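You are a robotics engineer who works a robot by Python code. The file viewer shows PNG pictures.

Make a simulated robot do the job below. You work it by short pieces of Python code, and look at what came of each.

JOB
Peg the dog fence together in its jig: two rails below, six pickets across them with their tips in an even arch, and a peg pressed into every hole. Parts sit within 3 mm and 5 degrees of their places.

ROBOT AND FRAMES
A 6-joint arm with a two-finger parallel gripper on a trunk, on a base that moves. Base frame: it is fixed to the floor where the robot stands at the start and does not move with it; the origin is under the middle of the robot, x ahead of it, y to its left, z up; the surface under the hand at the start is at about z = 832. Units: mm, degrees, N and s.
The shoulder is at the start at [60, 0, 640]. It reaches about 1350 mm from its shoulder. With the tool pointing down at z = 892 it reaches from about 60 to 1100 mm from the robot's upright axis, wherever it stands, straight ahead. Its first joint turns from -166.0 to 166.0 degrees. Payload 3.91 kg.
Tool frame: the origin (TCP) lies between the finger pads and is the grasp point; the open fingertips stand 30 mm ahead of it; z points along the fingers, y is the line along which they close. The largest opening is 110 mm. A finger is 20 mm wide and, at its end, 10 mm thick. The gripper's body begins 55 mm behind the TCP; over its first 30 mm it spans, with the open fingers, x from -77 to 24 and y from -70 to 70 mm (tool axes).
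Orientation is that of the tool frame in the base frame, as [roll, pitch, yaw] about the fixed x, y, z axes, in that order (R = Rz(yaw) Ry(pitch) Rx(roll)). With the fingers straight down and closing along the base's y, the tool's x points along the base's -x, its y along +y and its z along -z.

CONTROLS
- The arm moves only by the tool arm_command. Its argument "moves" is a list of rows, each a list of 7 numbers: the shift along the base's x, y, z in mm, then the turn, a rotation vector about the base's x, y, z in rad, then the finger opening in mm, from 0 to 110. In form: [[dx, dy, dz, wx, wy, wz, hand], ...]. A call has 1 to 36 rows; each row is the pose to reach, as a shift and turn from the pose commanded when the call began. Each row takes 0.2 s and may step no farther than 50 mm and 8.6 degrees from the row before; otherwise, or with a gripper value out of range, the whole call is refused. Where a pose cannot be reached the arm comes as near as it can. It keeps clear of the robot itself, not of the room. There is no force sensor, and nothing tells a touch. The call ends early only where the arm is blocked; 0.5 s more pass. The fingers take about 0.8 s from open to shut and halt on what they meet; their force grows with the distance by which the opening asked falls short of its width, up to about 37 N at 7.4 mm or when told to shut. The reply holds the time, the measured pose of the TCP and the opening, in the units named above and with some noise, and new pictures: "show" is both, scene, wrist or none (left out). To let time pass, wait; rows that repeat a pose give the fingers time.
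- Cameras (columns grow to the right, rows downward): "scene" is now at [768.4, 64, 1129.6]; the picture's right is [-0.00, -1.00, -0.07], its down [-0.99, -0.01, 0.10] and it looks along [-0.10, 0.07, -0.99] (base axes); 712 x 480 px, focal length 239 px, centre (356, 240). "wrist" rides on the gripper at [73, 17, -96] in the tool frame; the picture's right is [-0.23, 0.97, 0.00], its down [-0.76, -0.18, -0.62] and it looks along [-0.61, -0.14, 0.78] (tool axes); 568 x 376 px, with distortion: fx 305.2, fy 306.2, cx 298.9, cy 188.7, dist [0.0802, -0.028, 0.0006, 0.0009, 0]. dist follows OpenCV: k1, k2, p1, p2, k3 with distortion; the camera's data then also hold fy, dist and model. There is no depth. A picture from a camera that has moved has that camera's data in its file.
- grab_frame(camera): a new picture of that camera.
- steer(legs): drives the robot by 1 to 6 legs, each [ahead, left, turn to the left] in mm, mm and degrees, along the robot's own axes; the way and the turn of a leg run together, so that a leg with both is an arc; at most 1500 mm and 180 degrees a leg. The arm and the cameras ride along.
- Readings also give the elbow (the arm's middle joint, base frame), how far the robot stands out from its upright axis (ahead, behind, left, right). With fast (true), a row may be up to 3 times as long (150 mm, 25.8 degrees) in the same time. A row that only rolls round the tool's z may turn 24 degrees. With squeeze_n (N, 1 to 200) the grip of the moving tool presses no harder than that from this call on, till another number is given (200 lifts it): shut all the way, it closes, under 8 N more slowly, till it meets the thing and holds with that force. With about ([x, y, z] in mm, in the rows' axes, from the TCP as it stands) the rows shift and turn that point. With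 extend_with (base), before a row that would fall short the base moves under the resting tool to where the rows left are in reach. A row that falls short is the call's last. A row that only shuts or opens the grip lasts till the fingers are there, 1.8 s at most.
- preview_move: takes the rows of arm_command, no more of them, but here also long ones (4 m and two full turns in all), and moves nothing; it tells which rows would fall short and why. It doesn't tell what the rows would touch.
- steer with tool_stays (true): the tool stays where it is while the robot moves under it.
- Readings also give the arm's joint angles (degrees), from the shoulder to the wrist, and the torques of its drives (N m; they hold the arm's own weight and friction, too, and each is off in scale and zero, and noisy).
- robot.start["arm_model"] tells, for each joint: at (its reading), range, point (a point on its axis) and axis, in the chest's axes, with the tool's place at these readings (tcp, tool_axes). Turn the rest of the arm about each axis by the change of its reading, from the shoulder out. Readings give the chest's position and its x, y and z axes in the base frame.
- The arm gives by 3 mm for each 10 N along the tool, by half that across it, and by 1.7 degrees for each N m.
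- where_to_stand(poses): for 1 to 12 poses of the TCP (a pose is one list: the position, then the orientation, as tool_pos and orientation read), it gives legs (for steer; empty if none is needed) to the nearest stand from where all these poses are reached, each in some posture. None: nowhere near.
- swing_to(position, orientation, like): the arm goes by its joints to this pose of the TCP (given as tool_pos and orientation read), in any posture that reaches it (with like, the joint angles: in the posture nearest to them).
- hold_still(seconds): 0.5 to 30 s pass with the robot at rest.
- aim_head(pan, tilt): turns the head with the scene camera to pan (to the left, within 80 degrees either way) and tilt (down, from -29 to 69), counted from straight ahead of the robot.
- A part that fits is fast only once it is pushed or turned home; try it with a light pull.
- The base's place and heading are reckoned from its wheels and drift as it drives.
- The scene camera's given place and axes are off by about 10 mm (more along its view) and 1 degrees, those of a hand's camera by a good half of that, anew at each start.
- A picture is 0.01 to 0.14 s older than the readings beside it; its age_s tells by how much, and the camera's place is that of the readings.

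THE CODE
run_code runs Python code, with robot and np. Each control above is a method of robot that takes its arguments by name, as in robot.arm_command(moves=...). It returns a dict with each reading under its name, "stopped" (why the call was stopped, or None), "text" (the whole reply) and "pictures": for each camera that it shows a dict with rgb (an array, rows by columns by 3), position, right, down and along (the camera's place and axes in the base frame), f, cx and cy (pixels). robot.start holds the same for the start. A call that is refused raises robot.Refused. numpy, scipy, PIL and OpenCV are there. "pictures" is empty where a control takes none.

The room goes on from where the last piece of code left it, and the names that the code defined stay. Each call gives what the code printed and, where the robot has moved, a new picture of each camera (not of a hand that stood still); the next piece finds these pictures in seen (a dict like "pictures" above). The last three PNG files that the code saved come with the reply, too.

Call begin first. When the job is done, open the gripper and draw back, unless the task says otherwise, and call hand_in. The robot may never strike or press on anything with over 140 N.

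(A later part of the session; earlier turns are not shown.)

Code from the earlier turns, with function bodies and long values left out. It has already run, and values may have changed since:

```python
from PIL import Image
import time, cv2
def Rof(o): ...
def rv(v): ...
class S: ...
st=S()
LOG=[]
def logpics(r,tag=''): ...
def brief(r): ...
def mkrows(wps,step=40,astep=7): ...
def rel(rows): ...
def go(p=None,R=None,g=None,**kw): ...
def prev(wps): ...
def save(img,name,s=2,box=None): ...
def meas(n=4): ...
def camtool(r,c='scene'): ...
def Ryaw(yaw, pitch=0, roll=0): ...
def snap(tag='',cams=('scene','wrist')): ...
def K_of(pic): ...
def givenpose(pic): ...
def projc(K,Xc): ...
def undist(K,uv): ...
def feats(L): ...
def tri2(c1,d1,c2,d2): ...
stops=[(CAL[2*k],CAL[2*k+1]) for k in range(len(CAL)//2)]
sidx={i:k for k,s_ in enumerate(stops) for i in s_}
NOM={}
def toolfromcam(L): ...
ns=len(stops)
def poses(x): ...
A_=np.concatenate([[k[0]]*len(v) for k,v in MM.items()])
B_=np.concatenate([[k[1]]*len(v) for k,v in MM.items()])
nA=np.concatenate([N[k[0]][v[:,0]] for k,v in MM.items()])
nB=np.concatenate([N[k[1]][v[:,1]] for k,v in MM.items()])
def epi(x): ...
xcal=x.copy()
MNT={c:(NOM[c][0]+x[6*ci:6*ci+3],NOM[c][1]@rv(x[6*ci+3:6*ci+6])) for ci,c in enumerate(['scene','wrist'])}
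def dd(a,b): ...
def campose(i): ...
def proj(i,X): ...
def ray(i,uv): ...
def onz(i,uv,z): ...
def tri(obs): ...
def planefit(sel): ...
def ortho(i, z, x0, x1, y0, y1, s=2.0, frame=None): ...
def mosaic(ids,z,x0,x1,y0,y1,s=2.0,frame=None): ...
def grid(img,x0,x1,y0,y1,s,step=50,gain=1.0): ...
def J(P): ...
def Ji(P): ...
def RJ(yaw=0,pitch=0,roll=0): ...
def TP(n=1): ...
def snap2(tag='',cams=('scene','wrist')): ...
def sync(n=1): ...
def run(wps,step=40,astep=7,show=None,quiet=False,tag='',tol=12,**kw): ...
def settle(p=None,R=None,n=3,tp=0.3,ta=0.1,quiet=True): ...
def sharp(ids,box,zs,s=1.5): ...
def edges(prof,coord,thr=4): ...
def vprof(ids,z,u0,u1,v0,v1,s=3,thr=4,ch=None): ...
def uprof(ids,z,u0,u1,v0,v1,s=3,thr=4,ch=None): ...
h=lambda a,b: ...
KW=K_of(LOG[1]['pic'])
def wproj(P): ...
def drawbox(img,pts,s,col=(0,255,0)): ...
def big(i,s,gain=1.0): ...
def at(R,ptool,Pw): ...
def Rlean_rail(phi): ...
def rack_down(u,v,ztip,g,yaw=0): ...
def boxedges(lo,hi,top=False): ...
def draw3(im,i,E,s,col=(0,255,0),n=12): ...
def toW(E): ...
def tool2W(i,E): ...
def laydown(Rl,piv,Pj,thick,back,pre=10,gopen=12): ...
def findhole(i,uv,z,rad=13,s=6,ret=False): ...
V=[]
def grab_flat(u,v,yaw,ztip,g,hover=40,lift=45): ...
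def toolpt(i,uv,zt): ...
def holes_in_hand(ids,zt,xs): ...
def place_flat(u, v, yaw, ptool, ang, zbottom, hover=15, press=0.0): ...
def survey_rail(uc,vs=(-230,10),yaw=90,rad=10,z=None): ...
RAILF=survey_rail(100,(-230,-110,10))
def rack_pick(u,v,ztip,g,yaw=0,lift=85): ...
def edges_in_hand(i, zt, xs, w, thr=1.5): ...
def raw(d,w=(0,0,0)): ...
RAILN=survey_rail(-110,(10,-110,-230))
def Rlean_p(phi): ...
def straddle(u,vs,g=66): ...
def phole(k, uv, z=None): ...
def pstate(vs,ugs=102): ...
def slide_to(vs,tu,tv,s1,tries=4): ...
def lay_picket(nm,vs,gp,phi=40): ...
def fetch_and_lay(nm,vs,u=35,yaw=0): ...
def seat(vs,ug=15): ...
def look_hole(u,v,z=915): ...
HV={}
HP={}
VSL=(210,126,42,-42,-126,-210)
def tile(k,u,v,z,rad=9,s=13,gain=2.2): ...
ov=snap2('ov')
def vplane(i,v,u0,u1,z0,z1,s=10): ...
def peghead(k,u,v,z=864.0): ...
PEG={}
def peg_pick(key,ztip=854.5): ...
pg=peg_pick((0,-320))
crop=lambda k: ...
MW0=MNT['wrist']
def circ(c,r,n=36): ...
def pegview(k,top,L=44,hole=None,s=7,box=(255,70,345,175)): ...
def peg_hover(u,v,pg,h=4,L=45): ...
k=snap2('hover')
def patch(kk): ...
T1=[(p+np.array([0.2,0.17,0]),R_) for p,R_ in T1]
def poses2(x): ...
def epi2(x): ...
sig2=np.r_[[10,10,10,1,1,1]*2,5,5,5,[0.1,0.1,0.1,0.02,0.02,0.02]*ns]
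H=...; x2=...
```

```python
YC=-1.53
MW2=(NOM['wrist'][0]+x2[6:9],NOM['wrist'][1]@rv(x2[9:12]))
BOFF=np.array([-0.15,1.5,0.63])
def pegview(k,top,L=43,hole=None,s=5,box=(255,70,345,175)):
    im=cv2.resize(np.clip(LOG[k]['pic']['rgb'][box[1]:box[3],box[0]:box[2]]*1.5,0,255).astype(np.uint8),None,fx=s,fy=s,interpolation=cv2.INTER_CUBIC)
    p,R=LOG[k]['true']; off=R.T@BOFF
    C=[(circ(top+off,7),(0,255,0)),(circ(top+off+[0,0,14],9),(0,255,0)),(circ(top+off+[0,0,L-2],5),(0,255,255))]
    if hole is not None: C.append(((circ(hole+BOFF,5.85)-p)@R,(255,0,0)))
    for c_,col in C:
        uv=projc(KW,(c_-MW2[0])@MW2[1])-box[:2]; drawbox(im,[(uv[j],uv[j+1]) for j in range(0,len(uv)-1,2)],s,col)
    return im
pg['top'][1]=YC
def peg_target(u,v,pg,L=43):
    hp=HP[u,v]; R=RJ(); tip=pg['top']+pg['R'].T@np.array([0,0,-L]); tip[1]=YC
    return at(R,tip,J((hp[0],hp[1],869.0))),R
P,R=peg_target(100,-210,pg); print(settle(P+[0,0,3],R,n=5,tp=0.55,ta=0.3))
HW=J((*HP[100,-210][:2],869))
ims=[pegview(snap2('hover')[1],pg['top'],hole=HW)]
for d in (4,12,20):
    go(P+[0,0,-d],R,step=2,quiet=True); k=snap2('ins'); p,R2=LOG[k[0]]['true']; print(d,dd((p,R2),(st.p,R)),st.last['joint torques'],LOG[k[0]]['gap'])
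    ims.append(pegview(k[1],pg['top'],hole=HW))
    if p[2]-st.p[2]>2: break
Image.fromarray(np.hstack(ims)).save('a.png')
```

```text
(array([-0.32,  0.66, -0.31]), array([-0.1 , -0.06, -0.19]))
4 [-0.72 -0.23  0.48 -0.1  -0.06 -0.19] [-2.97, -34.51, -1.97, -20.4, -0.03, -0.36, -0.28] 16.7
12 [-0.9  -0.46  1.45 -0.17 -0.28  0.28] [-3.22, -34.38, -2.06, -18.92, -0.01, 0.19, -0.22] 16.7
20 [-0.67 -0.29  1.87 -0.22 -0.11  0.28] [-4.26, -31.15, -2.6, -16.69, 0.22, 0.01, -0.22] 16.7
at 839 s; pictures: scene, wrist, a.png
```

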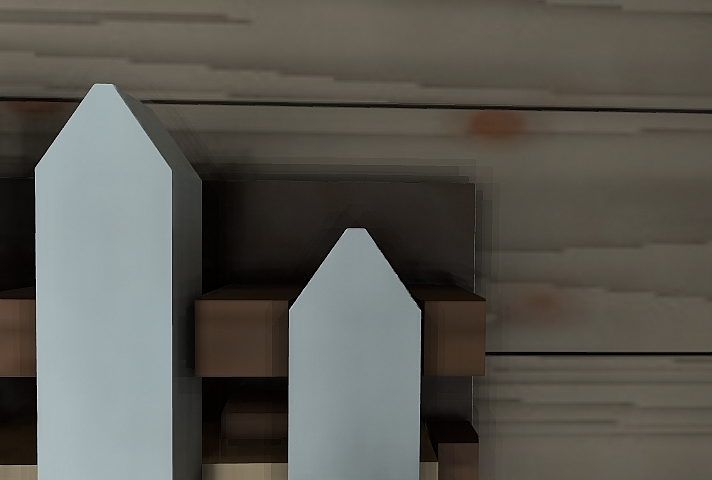

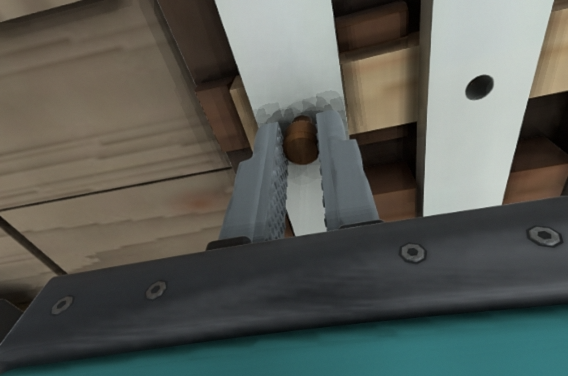

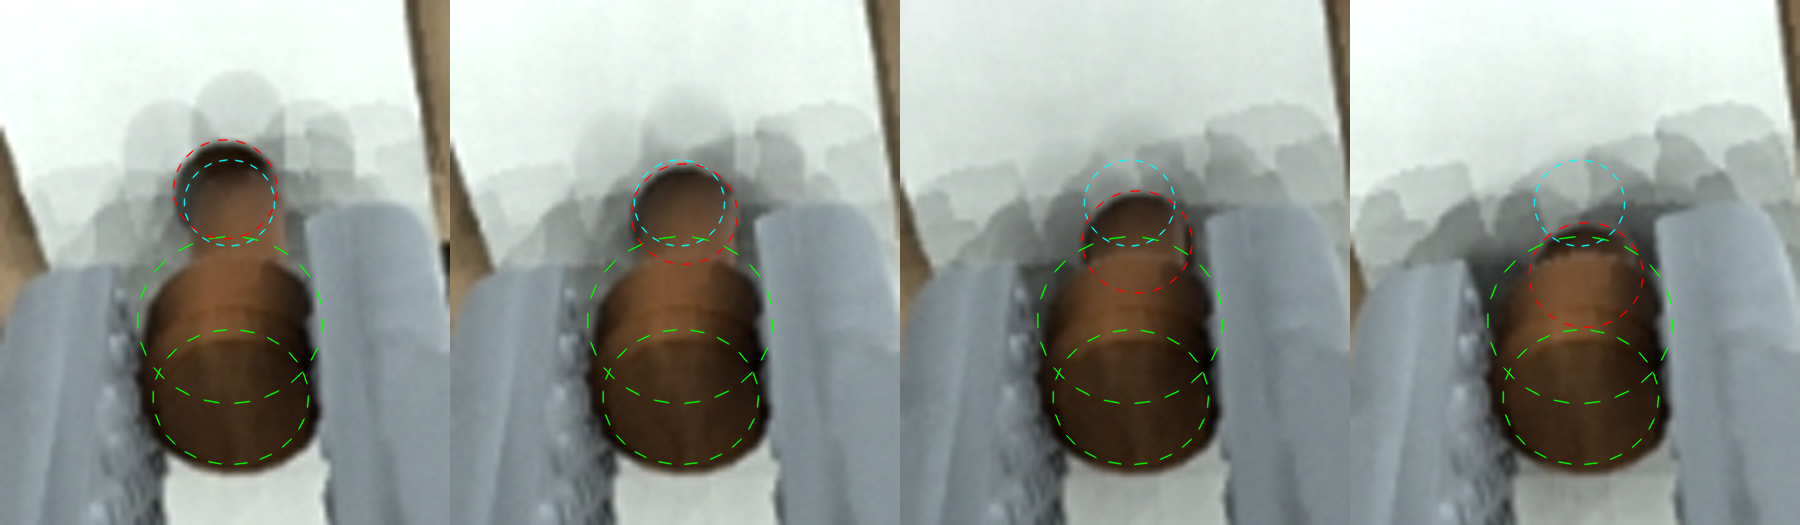

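```python
ims=[]
for d in (25,29,32,35):
    go(P+[0,0,-d],R,step=2,quiet=True); k=snap2('ins'); p,R2=LOG[k[0]]['true']; print(d,round(p[2],2),dd((p,R2),(st.p,R)),st.last['joint torques'],LOG[k[0]]['gap'])
    ims.append(pegview(k[1],pg['top'],hole=HW))
    if p[2]-st.p[2]>7: break
Image.fromarray(np.hstack(ims)).save('a.png')
```

```text
25 911.13 [-0.83 -0.53  5.62 -0.   -0.21  0.3 ] [-1.98, -27.27, -2.38, -13.75, -0.08, -0.07, -0.26] 16.7
29 906.68 [-0.74 -0.42  5.17  0.   -0.18  0.29] [-2.36, -26.31, -2.37, -13.1, -0.31, -0.31, -0.27] 16.7
32 904.0 [-0.75 -0.43  5.49 -0.01 -0.17  0.29] [-2.36, -25.58, -2.36, -12.98, -0.31, -0.29, -0.28] 16.7
35 901.13 [-0.76 -0.33  5.62 -0.02 -0.15  0.29] [-2.84, -25.19, -2.01, -13.39, -0.25, -0.27, -0.24] 16.4
at 848 s; pictures: scene, wrist, a.png
```

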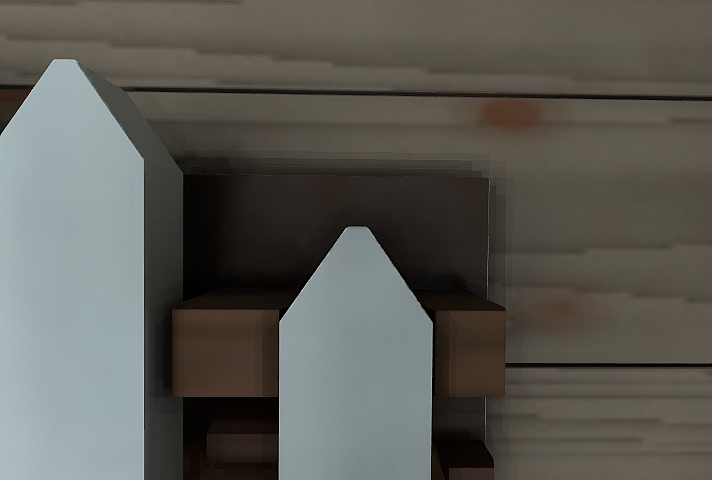

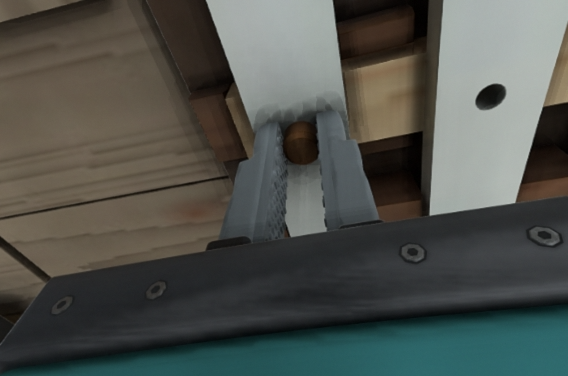

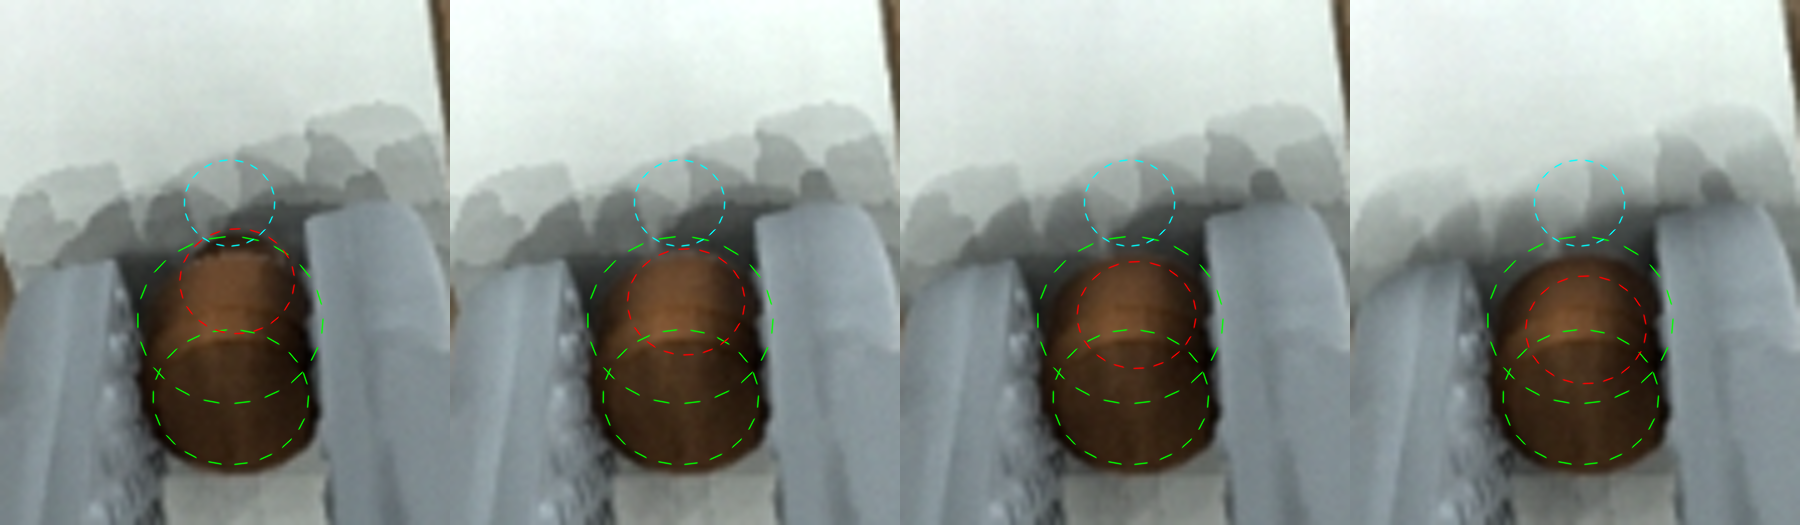

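```python
ims=[]
for d in (37,39,41):
    go(P+[0,0,-d],R,step=2,quiet=True); k=snap2('ins'); p,R2=LOG[k[0]]['true']; print(d,round(p[2],2),dd((p,R2),(st.p,R)),st.last['joint torques'],LOG[k[0]]['gap'])
    ims.append(pegview(k[1],pg['top'],hole=HW))
    if p[2]-st.p[2]>9: break
Image.fromarray(np.hstack(ims)).save('a.png')
```

```text
37 899.93 [-0.76 -0.33  6.42 -0.02 -0.15  0.29] [-2.14, -24.84, -2.03, -12.88, -0.23, -0.14, -0.25] 16.4
39 899.98 [-0.67 -0.33  8.46 -0.02 -0.13  0.29] [-2.44, -22.55, -2.26, -10.34, -0.27, -0.27, -0.26] 16.4
41 899.94 [-0.76 -0.32 10.42 -0.02 -0.15  0.29] [-2.43, -20.07, -2.21, -7.55, -0.1, -0.52, -0.33] 16.4
at 854 s; pictures: scene, wrist, a.png
```

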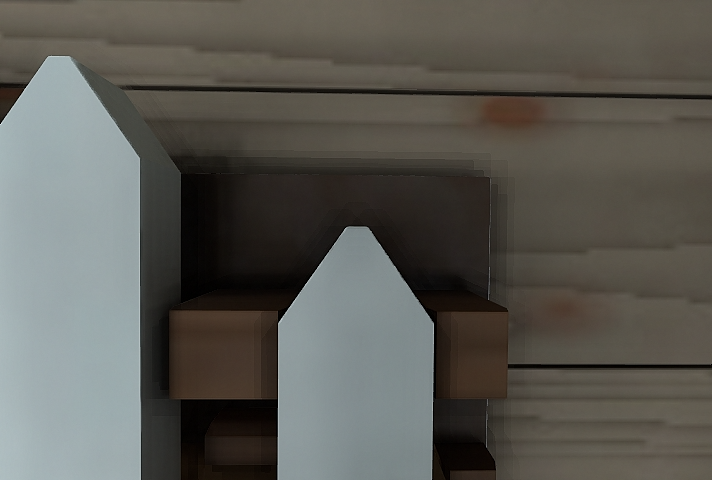

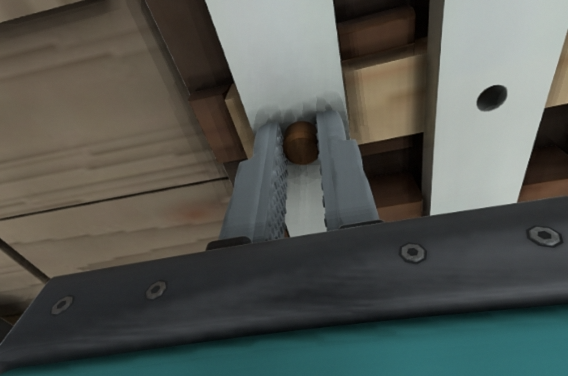

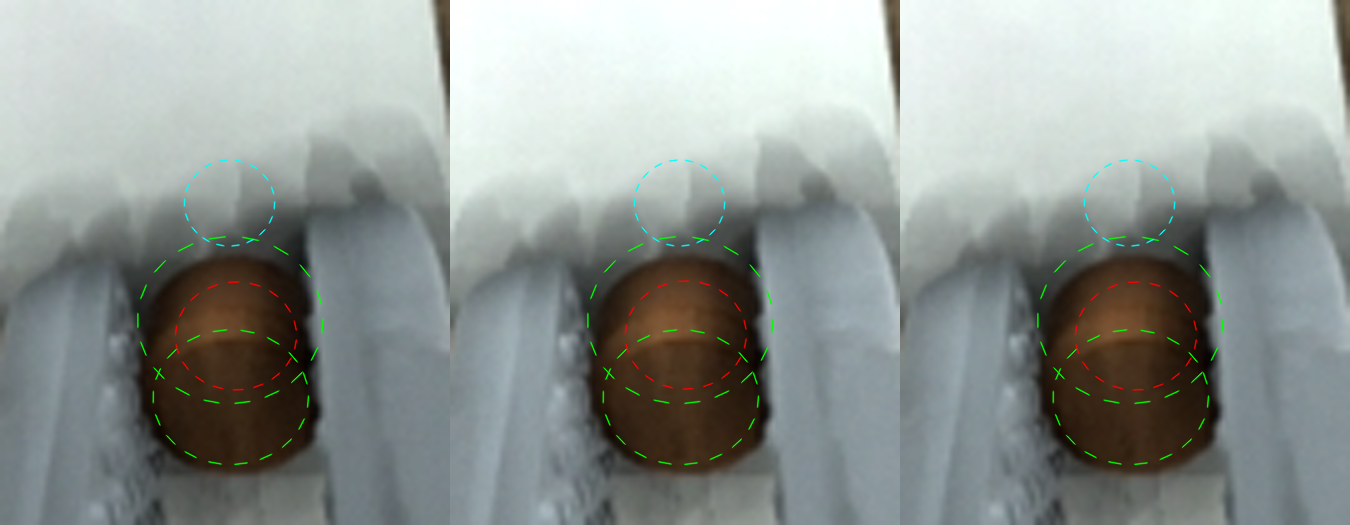

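```python
def peg_release(zc=901.0):
    go(np.r_[st.p[:2],zc],step=4,quiet=True,tol=20); go(g=30,quiet=True); go(np.r_[st.p[:2],922],step=10,quiet=True)
def peg_press(u,v,ds=(4,9,14)):
    hp=HP[u,v]; R=RJ(); Q=at(R,(0,YC,30.6),J((hp[0],hp[1],881.0)))
    go(g=0,quiet=True); settle(Q+[0,0,7],R,n=1,tp=1,ta=0.5); out=[]
    for d in ds:
        go(Q+[0,0,-d],R,step=3,quiet=True,tol=25); p,R2=TP(); out.append((round(p[2]-30.6,2),round(p[2]-st.p[2],1),st.last['joint torques'][1]))
    go(Q+[0,0,12],R,step=6,quiet=True); print('press (head top z, lag, shoulder torque)',np.array(out).tolist())
    return out
peg_release(); a=snap2('pegged')
peg_press(100,-210); go(st.p+[0,0,20],g=32,quiet=True)
go(J((-20,-130,930)),RJ(0,0,-35),quiet=True); b=snap2('pegside')
save(big(b[0],1,1.2),'a.png',3,(150,80,550,400))
```

```text
press (head top z, lag, shoulder torque) [[881.9, 4.9, -28.64], [881.23, 9.2, -20.91], [881.19, 14.2, -14.91]]
at 870 s; pictures: scene, wrist, a.png
```

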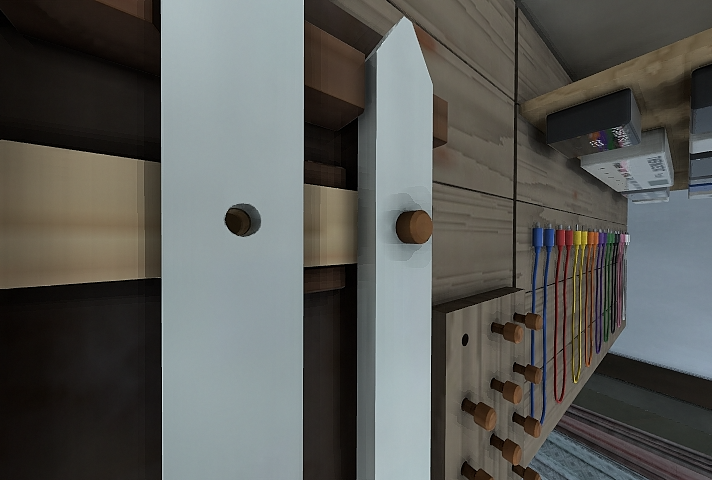

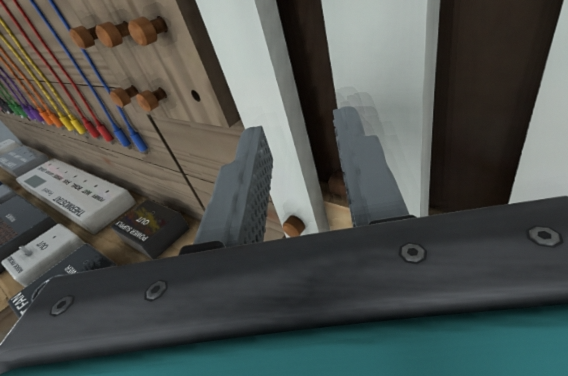

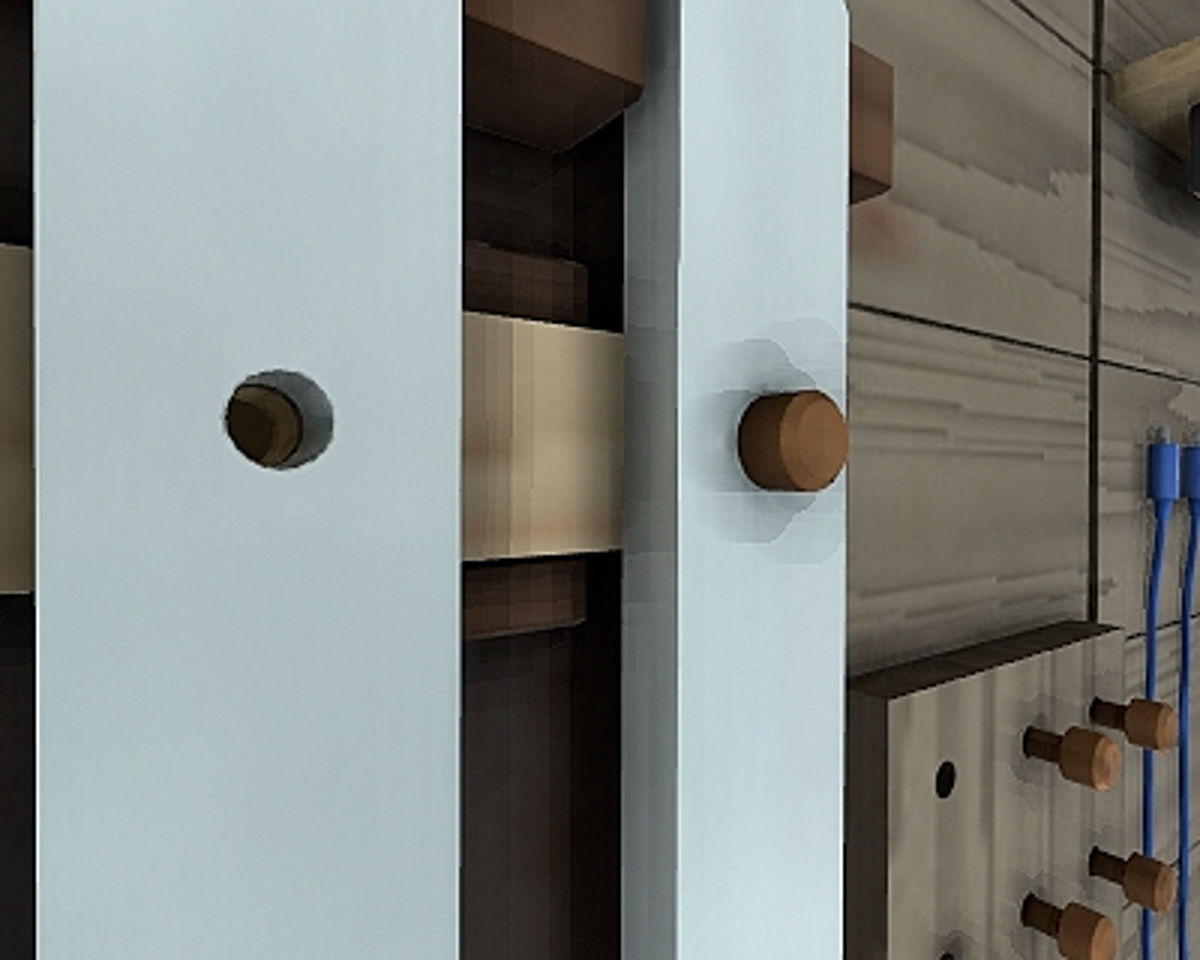

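```python
ZT=960
def peg_pick(key,ztip=856.0):
    u,v=PEG[key]; R=RJ(); P=at(R,(0,YC,30),J((u,v,ztip)))
    run([(np.r_[st.p[:2],max(st.p[2],ZT)],R,32,25),(np.r_[P[:2],ZT],R,32,35),(P+[0,0,22],R,32,20)],quiet=True)
    settle(P+[0,0,22],R,n=1,tp=0.6,ta=0.3)
    go(P,R,step=10,quiet=True); e=settle(P,R,n=5,tp=0.6,ta=0.33)
    r=go(g=0,quiet=True); b=snap2('pegshut'); p,R2=LOG[b[0]]['true']
    inhand=R2.T@(J((u,v,866))-p); raw_=inhand.copy(); inhand[1]=YC
    run([(st.p+[0,0,24],None,0,4),(np.r_[st.p[:2],ZT],None,0,15)],quiet=True)
    c=snap2('peghold')
    print('peg',key,'gap',r['finger_gap'],st.last['finger_gap'],'top in hand',raw_)
    if not 15.5<st.last['finger_gap']<18: raise RuntimeError('peg not held')
    return dict(b=b,c=c,top=inhand,R=R2)
def relook(u,v):
    go(J((u-100,v,ZT)),RJ(),step=30,quiet=True); k=snap2('hole',('scene',))[0]; h_=phole(k,HP[u,v][:2],869.1)
    print('hole',u,v,h_,'moved',h_[:2]-HP[u,v][:2])
    if h_[3]>0.2 or np.linalg.norm(h_[:2]-HP[u,v][:2])>2: raise RuntimeError('hole unclear')
    HP[u,v]=h_
def peg_insert(u,v,pg):
    P,R=peg_target(u,v,pg); HW=J((*HP[u,v][:2],869)); ims=[]; log=[]
    run([(np.r_[P[:2],ZT],R,0,30),(P+[0,0,7],R,0,10)],quiet=True)
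    e=settle(P+[0,0,3],R,n=5,tp=0.6,ta=0.33)
    ims.append(pegview(snap2('hover')[1],pg['top'],hole=HW,s=3))
    for d,lim in ((5,2.8),(13,4),(21,6),(29,9),(38,11)):
        go(P+[0,0,-d],R,step=2,quiet=True,tol=20); k=snap2('ins'); p,R2=LOG[k[0]]['true']; lag=p[2]-st.p[2]
        log.append((d,round(lag,1),round(p[2]-pg['top'][2],1)))
        if d in(5,38): ims.append(pegview(k[1],pg['top'],hole=HW,s=3))
        if lag>lim:
            ims.append(pegview(k[1],pg['top'],hole=HW,s=3)); Image.fromarray(np.hstack(ims)).save('a.png')
            print('resists',np.array(log).tolist(),dd((p,R2),(st.p,R))); raise RuntimeError('resists')
    print('insert (d, lag, head z)',np.array(log).tolist())
    peg_release(p[2]+0.5); out=peg_press(u,v,(5,12))
    go(st.p+[0,0,15],g=32,quiet=True); ims.append(pegview(snap2('pegged')[1],np.array([0,YC,st.p[2]-881.2]),s=3))
    DONE[u,v]=out[-1][0]
    if abs(out[-1][0]-881.2)>0.9: Image.fromarray(np.hstack(ims)).save('a.png'); raise RuntimeError('head height')
    return np.hstack(ims)
DONE={(100,-210):881.19}
def do_peg(key,u,v):
    pg=peg_pick(key); st.pg=pg; relook(u,v); return peg_insert(u,v,pg)
go(st.p+[0,0,40],quiet=True); go(J((-20,-200,970)),RJ(),quiet=True)
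im=do_peg((-60,-320),-110,-210); Image.fromarray(im).save('a.png')
```

```text
peg (-60, -320) gap 16.6 16.6 top in hand [-0.5  -2.22 20.5 ]
hole -110 -210 [-109.57 -209.74   11.76    0.03] moved [0.13 0.11]
insert (d, lag, head z) [[5.0, 0.1, 907.1], [13.0, 0.4, 899.4], [21.0, 3.0, 894.0], [29.0, 5.5, 888.5], [38.0, 7.0, 881.0]]
press (head top z, lag, shoulder torque) [[881.54, 5.5, -10.11], [881.19, 12.2, -3.3]]
at 921 s; pictures: scene, wrist, a.png
```

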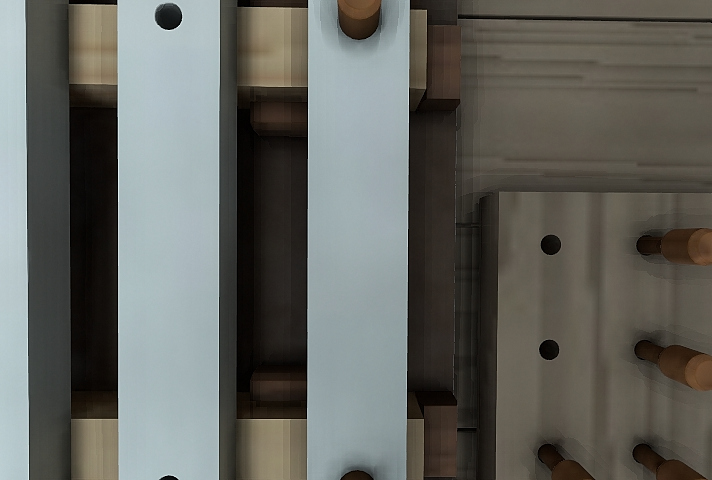

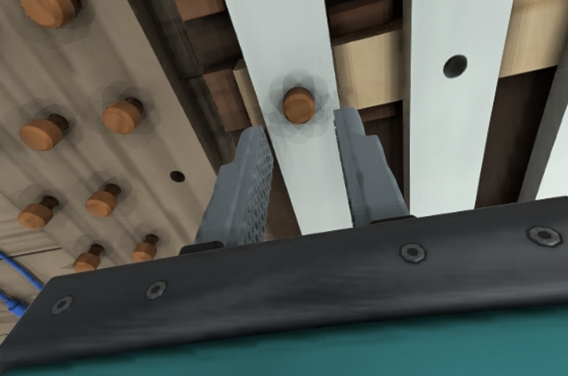

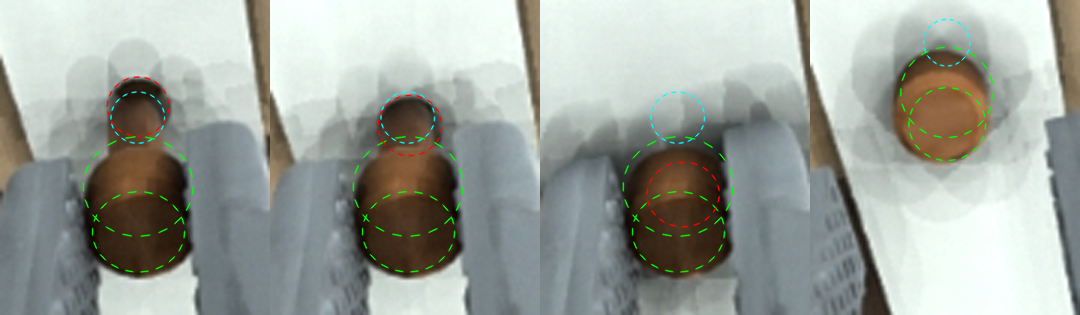

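```python
RH={}
for v in VSL: RH[100,v]=RAILF[v][:2]; RH[-110,v]=RAILN[v][:2]
def peg_target(u,v,pg,L=43):
    hp=HP[u,v][:2]*0.6+RH[u,v]*0.4; R=RJ(); tip=pg['top']+pg['R'].T@np.array([0,0,-L]); tip[1]=YC
    return at(R,tip,J((hp[0],hp[1],869.0))),R
ims=[do_peg((-120,-320),100,210),do_peg((-180,-320),-110,210)]
Image.fromarray(np.vstack(ims)).save('a.png')
```

```text
peg (-120, -320) gap 16.3 16.3 top in hand [ 0.03 -0.94 20.55]
hole 100 210 [ 99.91 209.35  11.84   0.07] moved [0.16 0.03]
insert (d, lag, head z) [[5.0, -0.5, 906.5], [13.0, 1.7, 900.7], [21.0, 2.9, 893.9], [29.0, 5.5, 888.5], [38.0, 6.9, 880.9]]
press (head top z, lag, shoulder torque) [[881.36, 5.4, -31.29], [881.19, 12.2, -21.55]]
peg (-180, -320) gap 16.7 16.7 top in hand [-0.14 -1.45 19.69]
hole -110 210 [-109.74  209.5    11.79    0.06] moved [0.39 0.22]
insert (d, lag, head z) [[5.0, 0.2, 907.2], [13.0, 1.5, 900.5], [21.0, 2.8, 893.8], [29.0, 5.3, 888.3], [38.0, 6.9, 880.9]]
press (head top z, lag, shoulder torque) [[881.3, 5.3, -18.37], [881.21, 12.2, -8.42]]
at 1035 s; pictures: scene, wrist, a.png
```

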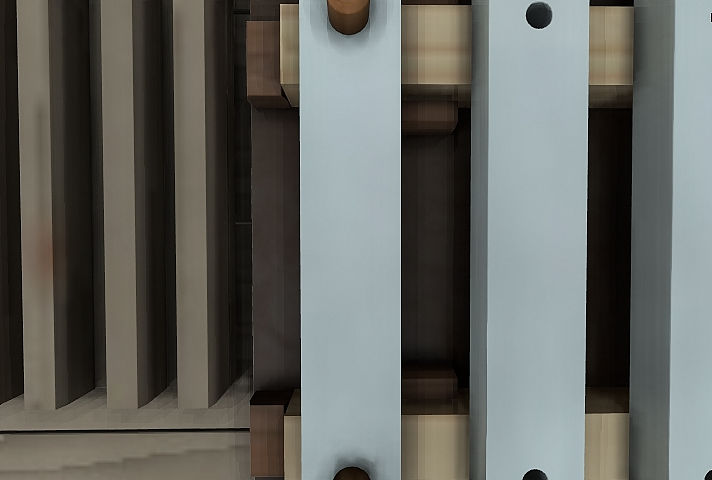

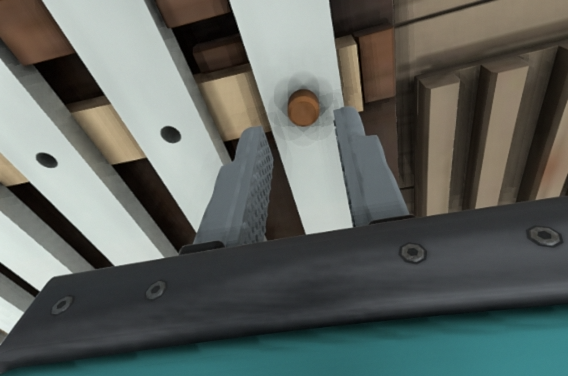

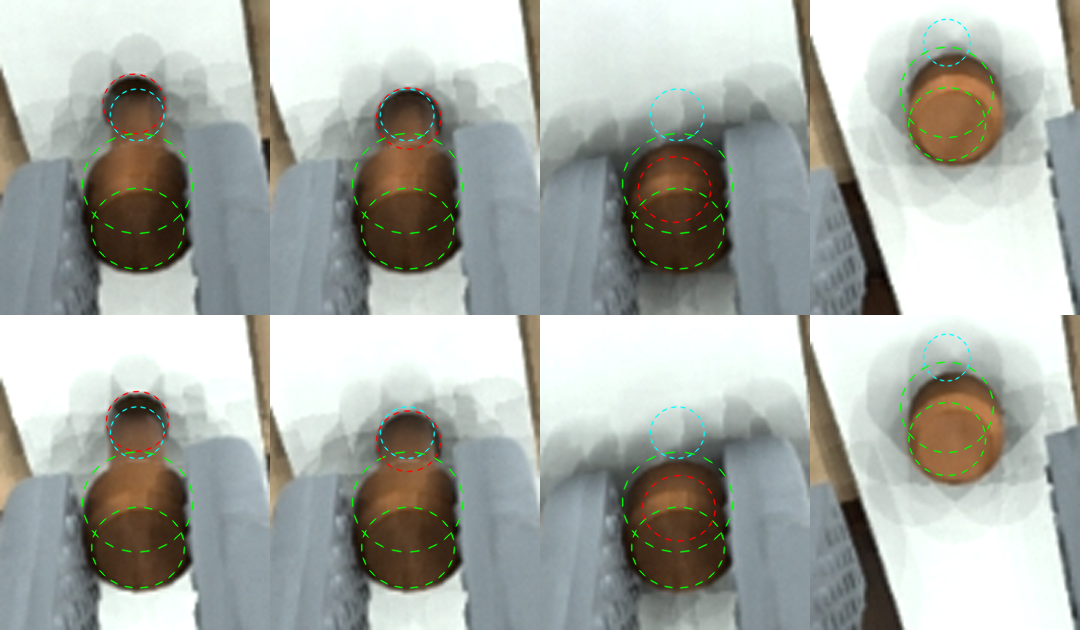

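```python
print('board corner',Ji(onz(8,[(588,62),(622,88)],819)))
ims=[do_peg((0,-375),100,126),do_peg((-60,-375),-110,126),do_peg((-120,-375),100,42),do_peg((-180,-375),-110,42)]
Image.fromarray(np.vstack(ims)).save('a.png')
```

```text
board corner [[ 271.82 -499.21  819.  ]
 [ 240.69 -550.37  819.  ]]
peg (0, -375) gap 16.1 16.1 top in hand [ 0.03 -1.42 19.7 ]
hole 100 126 [100.72 125.45  11.78   0.06] moved [ 0.34 -0.28]
insert (d, lag, head z) [[5.0, -0.4, 906.6], [13.0, 1.3, 900.3], [21.0, 2.6, 893.6], [29.0, 5.3, 888.3], [38.0, 7.1, 881.1]]
press (head top z, lag, shoulder torque) [[881.44, 5.4, -29.58], [881.24, 12.2, -18.27]]
peg (-60, -375) gap 16.4 16.5 top in hand [ 0.46 -0.8  20.74]
hole -110 126 [-109.27  126.06   11.84    0.08] moved [0.34 0.02]
insert (d, lag, head z) [[5.0, 0.2, 907.2], [13.0, 1.3, 900.3], [21.0, 2.3, 893.3], [29.0, 5.3, 888.3], [38.0, 6.4, 880.4]]
press (head top z, lag, shoulder torque) [[881.28, 5.3, -12.27], [881.14, 12.1, -5.65]]
peg (-120, -375) gap 16.3 16.3 top in hand [ 0.16 -1.03 19.85]
hole 100 42 [100.13  41.78  11.82   0.06] moved [ 0.25 -0.46]
insert (d, lag, head z) [[5.0, 0.2, 907.2], [13.0, 1.6, 900.6], [21.0, 2.7, 893.7], [29.0, 5.7, 888.7], [38.0, 7.1, 881.1]]
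press (head top z, lag, shoulder torque) [[881.37, 5.4, -27.23], [881.22, 12.2, -16.31]]
peg (-180, -375) gap 16.5 16.5 top in hand [-0.23 -1.43 20.21]
hole -110 42 [-109.75   42.25   11.79    0.05] moved [0.4  0.06]
insert (d, lag, head z) [[5.0, -0.2, 906.8], [13.0, 2.0, 901.0], [21.0, 2.8, 893.8], [29.0, 8.2, 891.2], [38.0, 6.9, 880.9]]
press (head top z, lag, shoulder torque) [[881.44, 5.4, -12.29], [881.12, 12.1, -1.59]]
at 1264 s; pictures: scene, wrist, a.png
```

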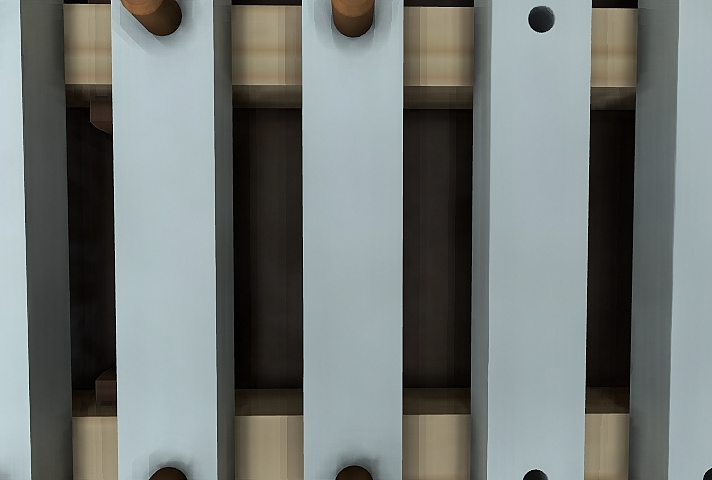

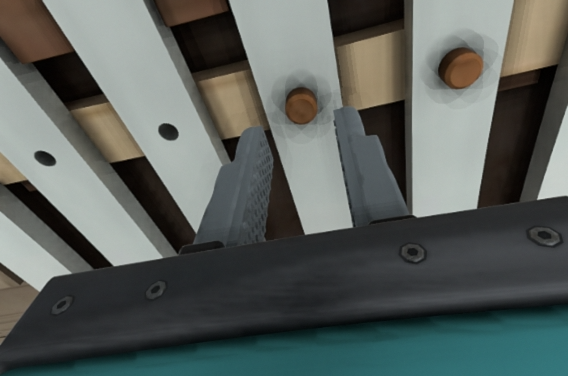

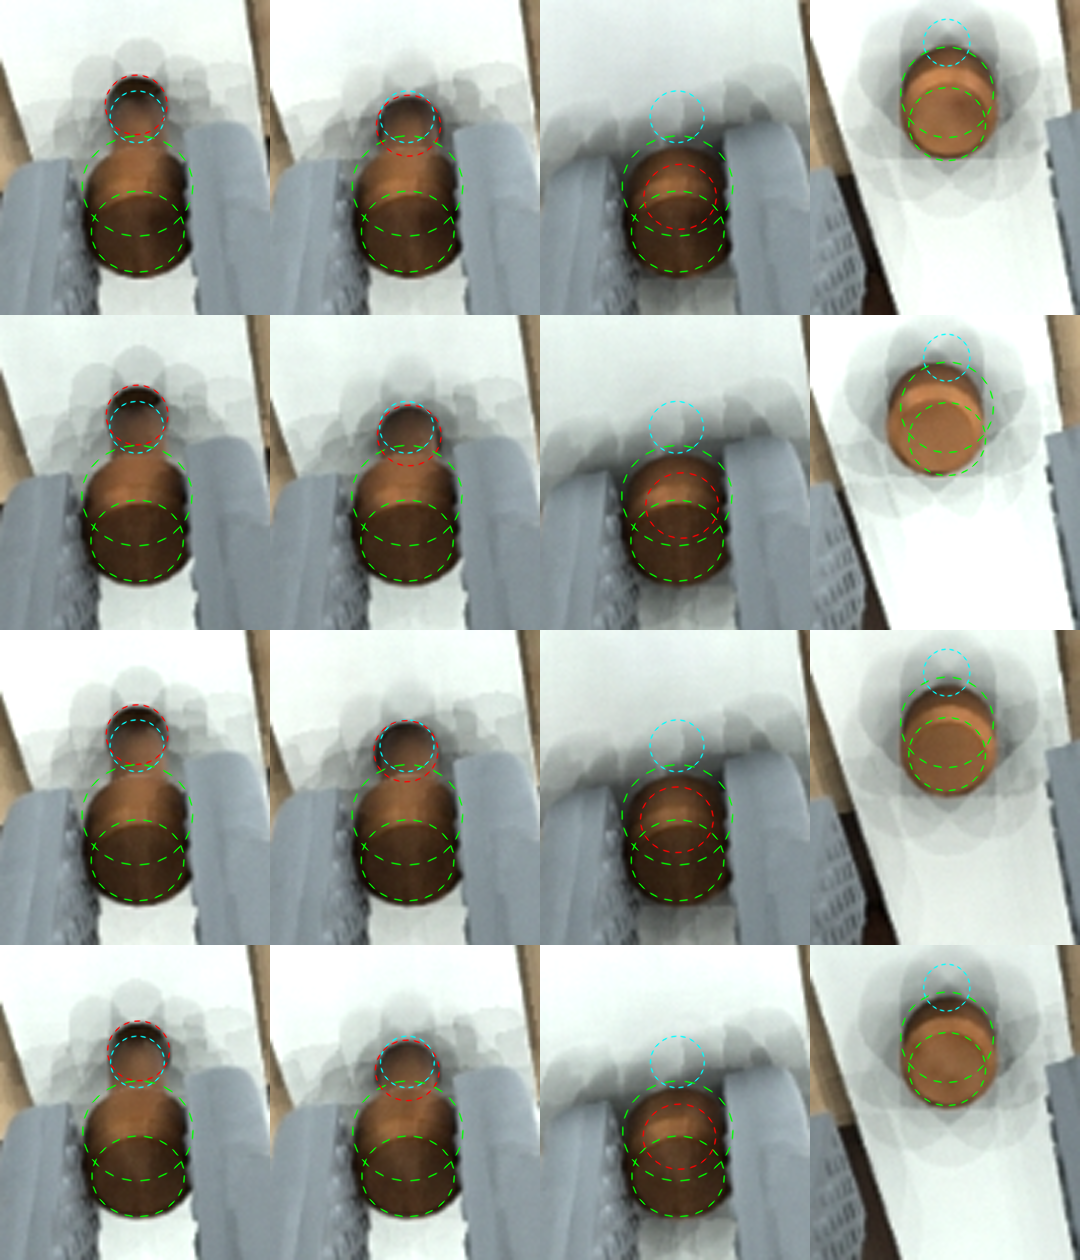

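```python
ims=[do_peg((0,-430),100,-42),do_peg((-60,-430),-110,-42),do_peg((-120,-430),100,-126)]
Image.fromarray(np.vstack(ims)).save('a.png')
go(np.r_[st.p[:2],ZT],quiet=True); go(J((-223.2,-125,ZT)),RJ(),quiet=True); go(J((-223.2,-125,908)),RJ(),step=15,quiet=True); k=snap2('hole',('scene',))[0]
Image.fromarray(np.hstack([tile(k,-110,-126,869,s=22),tile(HV[-110,-126],-110,-126,869,s=22),tile(V[0],21,-129,853,s=22)])).save('b.png')
go(np.r_[st.p[:2],ZT],quiet=True)
```

```text
peg (0, -430) gap 16.6 16.6 top in hand [-0.06 -2.33 20.62]
hole 100 -42 [100.07 -42.09  11.88   0.06] moved [ 0.34 -0.46]
insert (d, lag, head z) [[5.0, 0.4, 907.4], [13.0, 1.7, 900.7], [21.0, 2.8, 893.8], [29.0, 8.3, 891.3], [38.0, 6.8, 880.8]]
press (head top z, lag, shoulder torque) [[881.29, 5.3, -25.03], [881.11, 12.1, -13.06]]
peg (-60, -430) gap 16.5 16.5 top in hand [ 0.11 -1.94 20.06]
hole -110 -42 [-110.04  -41.83   11.75    0.03] moved [ 0.19 -0.02]
insert (d, lag, head z) [[5.0, -0.6, 906.4], [13.0, 1.4, 900.4], [21.0, 2.5, 893.5], [29.0, 4.8, 887.8], [38.0, 6.7, 880.7]]
press (head top z, lag, shoulder torque) [[881.32, 5.3, -8.07], [881.18, 12.2, 0.07]]
peg (-120, -430) gap 16.9 16.9 top in hand [ 0.62 -1.6  20.26]
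hole 100 -126 [ 100.21 -126.37   11.77    0.06] moved [ 0.17 -0.42]
insert (d, lag, head z) [[5.0, 0.2, 907.2], [13.0, 1.4, 900.4], [21.0, 2.6, 893.6], [29.0, 5.4, 888.4], [38.0, 6.9, 880.9]]
press (head top z, lag, shoulder torque) [[881.4, 5.4, -27.37], [881.16, 12.2, -15.52]]
at 1441 s; pictures: scene, wrist, a.png, b.png
```

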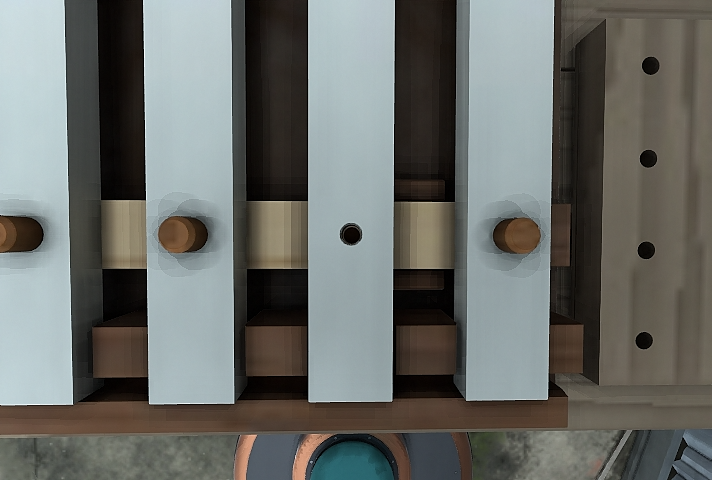

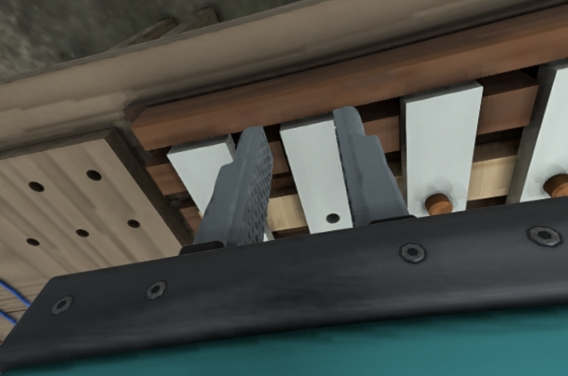

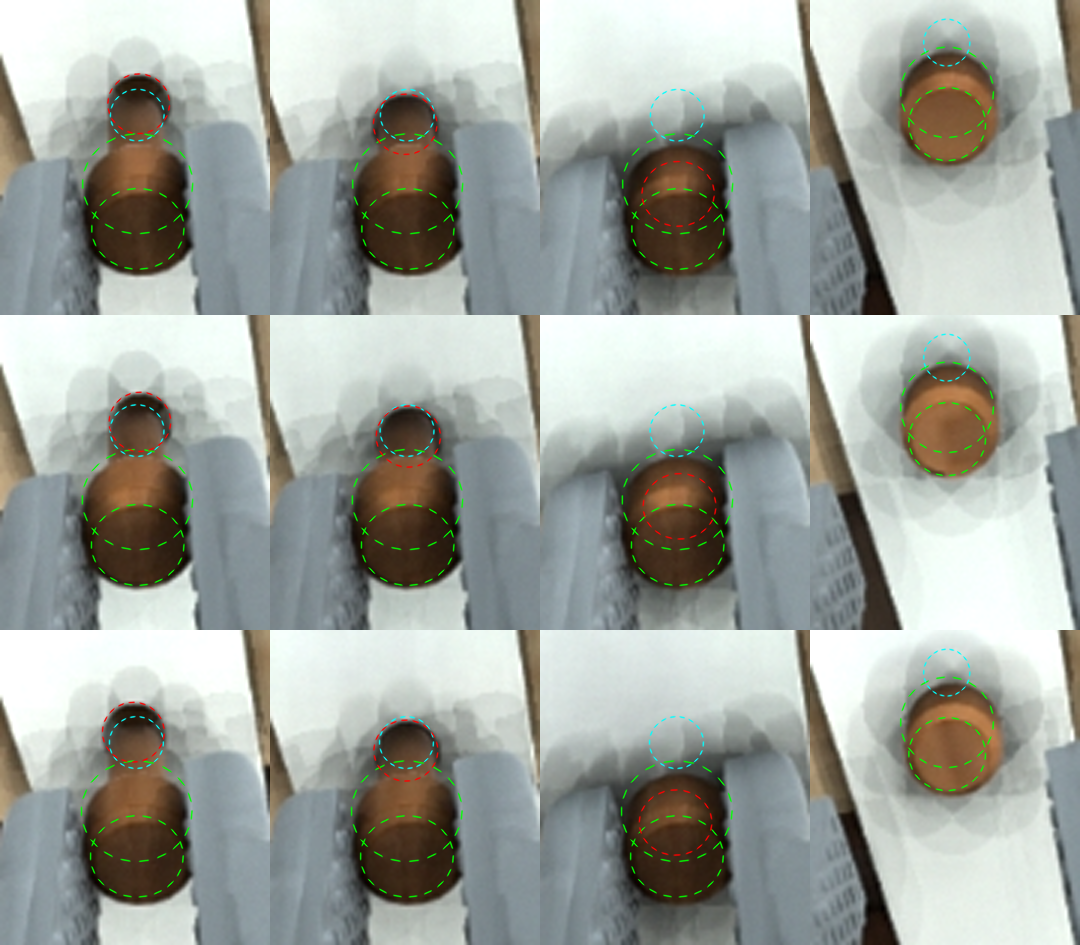

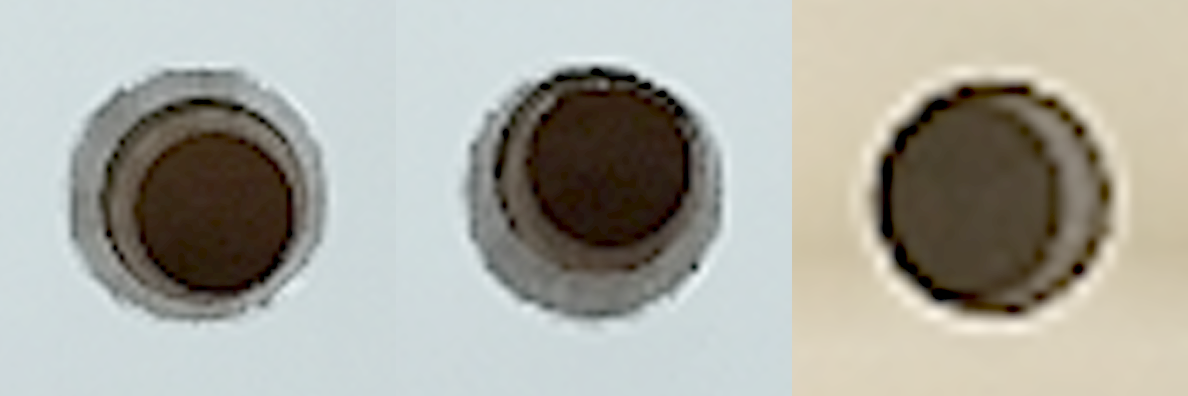

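```python
im=do_peg((-180,-430),-110,-126); Image.fromarray(im).save('a.png'); print(DONE)
```

```text
peg (-180, -430) gap 16.4 16.4 top in hand [-0.25 -0.78 19.93]
hole -110 -126 [-109.75 -125.84   11.82    0.07] moved [0.05 0.13]
insert (d, lag, head z) [[5.0, 0.2, 907.2], [13.0, 1.4, 900.4], [21.0, 2.4, 893.4], [29.0, 4.9, 887.9], [38.0, 7.0, 881.0]]
press (head top z, lag, shoulder torque) [[881.45, 5.5, -10.29], [881.2, 12.2, -0.99]]
{(100, -210): 881.19, (-110, -210): np.float64(881.19), (100, 210): np.float64(881.19), (-110, 210): np.float64(881.21), (100, 126): np.float64(881.24), (-110, 126): np.float64(881.14), (100, 42): np.float64(881.22), (-110, 42): np.float64(881.12), (100, -42): np.float64(881.11), (-110, -42): np.float64(881.18), (100, -126): np.float64(881.16), (-110, -126): np.float64(881.2)}
at 1491 s; pictures: scene, wrist, a.png
```

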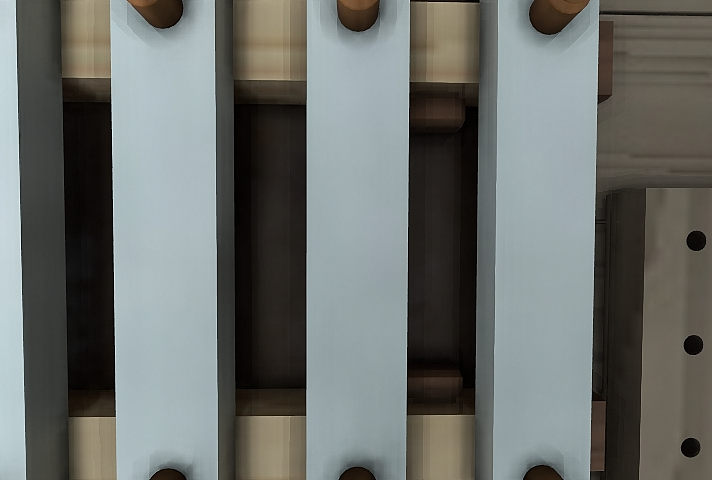

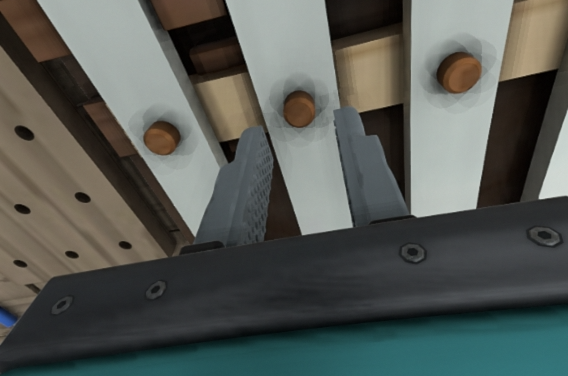

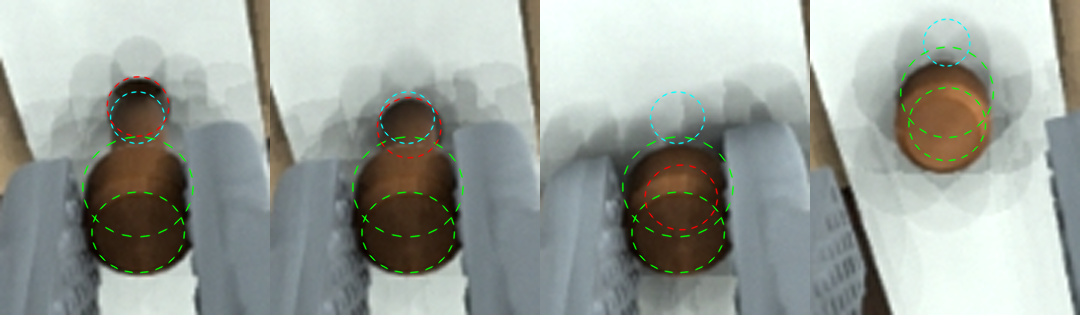

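```python
hp=HP[100,42]; R=RJ(); Q=at(R,(0,YC,20),J((hp[0],hp[1],881.2)))
run([(np.r_[st.p[:2],ZT],R,32,25),(np.r_[Q[:2],ZT],R,32,30),(Q+[0,0,20],R,32,15)],quiet=True); settle(Q+[0,0,20],R,n=1)
go(Q,R,step=8,quiet=True); settle(Q,R,n=3,tp=0.7,ta=0.35); r=go(g=0,quiet=True); p0=TP()[0]; print('gap',r['finger_gap'],st.last['joint torques'])
c0=st.p.copy()
for d in (1.5,3.0):
    go(c0+[0,0,d],quiet=True); print('pull cmd',d,'hand rose',round(TP()[0][2]-p0[2],2),st.last['joint torques'][1:4:2])
go(c0,quiet=True); go(g=30,quiet=True); go(np.r_[st.p[:2],922],step=10,quiet=True)
peg_press(100,42,(2,12)); go(np.r_[st.p[:2],990],g=32,quiet=True)
SV=[]
for u in (-13,-223):
    go(J((u,215,990)),RJ(),quiet=True); go(J((u,262,935)),RJ(0,0,-50),step=20,quiet=True); SV.append(snap2('side',('scene',))[0]); go(st.p+[0,0,55],quiet=True)
go(J((-150,200,1010)),RJ(),quiet=True)
Image.fromarray(np.vstack([cv2.resize(LOG[k]['pic']['rgb'][160:320,220:620],None,fx=3.6,fy=3.6,interpolation=cv2.INTER_CUBIC) for k in SV])).save('a.png')
```

```text
gap 16.3 [-2.71, -36.87, -1.94, -20.04, -0.17, -0.07, -0.26]
pull cmd 1.5 hand rose -0.02 [-38.94, -22.47]
pull cmd 3.0 hand rose -0.02 [-41.52, -24.49]
press (head top z, lag, shoulder torque) [[881.5, 2.5, -33.77], [881.21, 12.2, -17.46]]
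at 1528 s; pictures: scene, wrist, a.png
```

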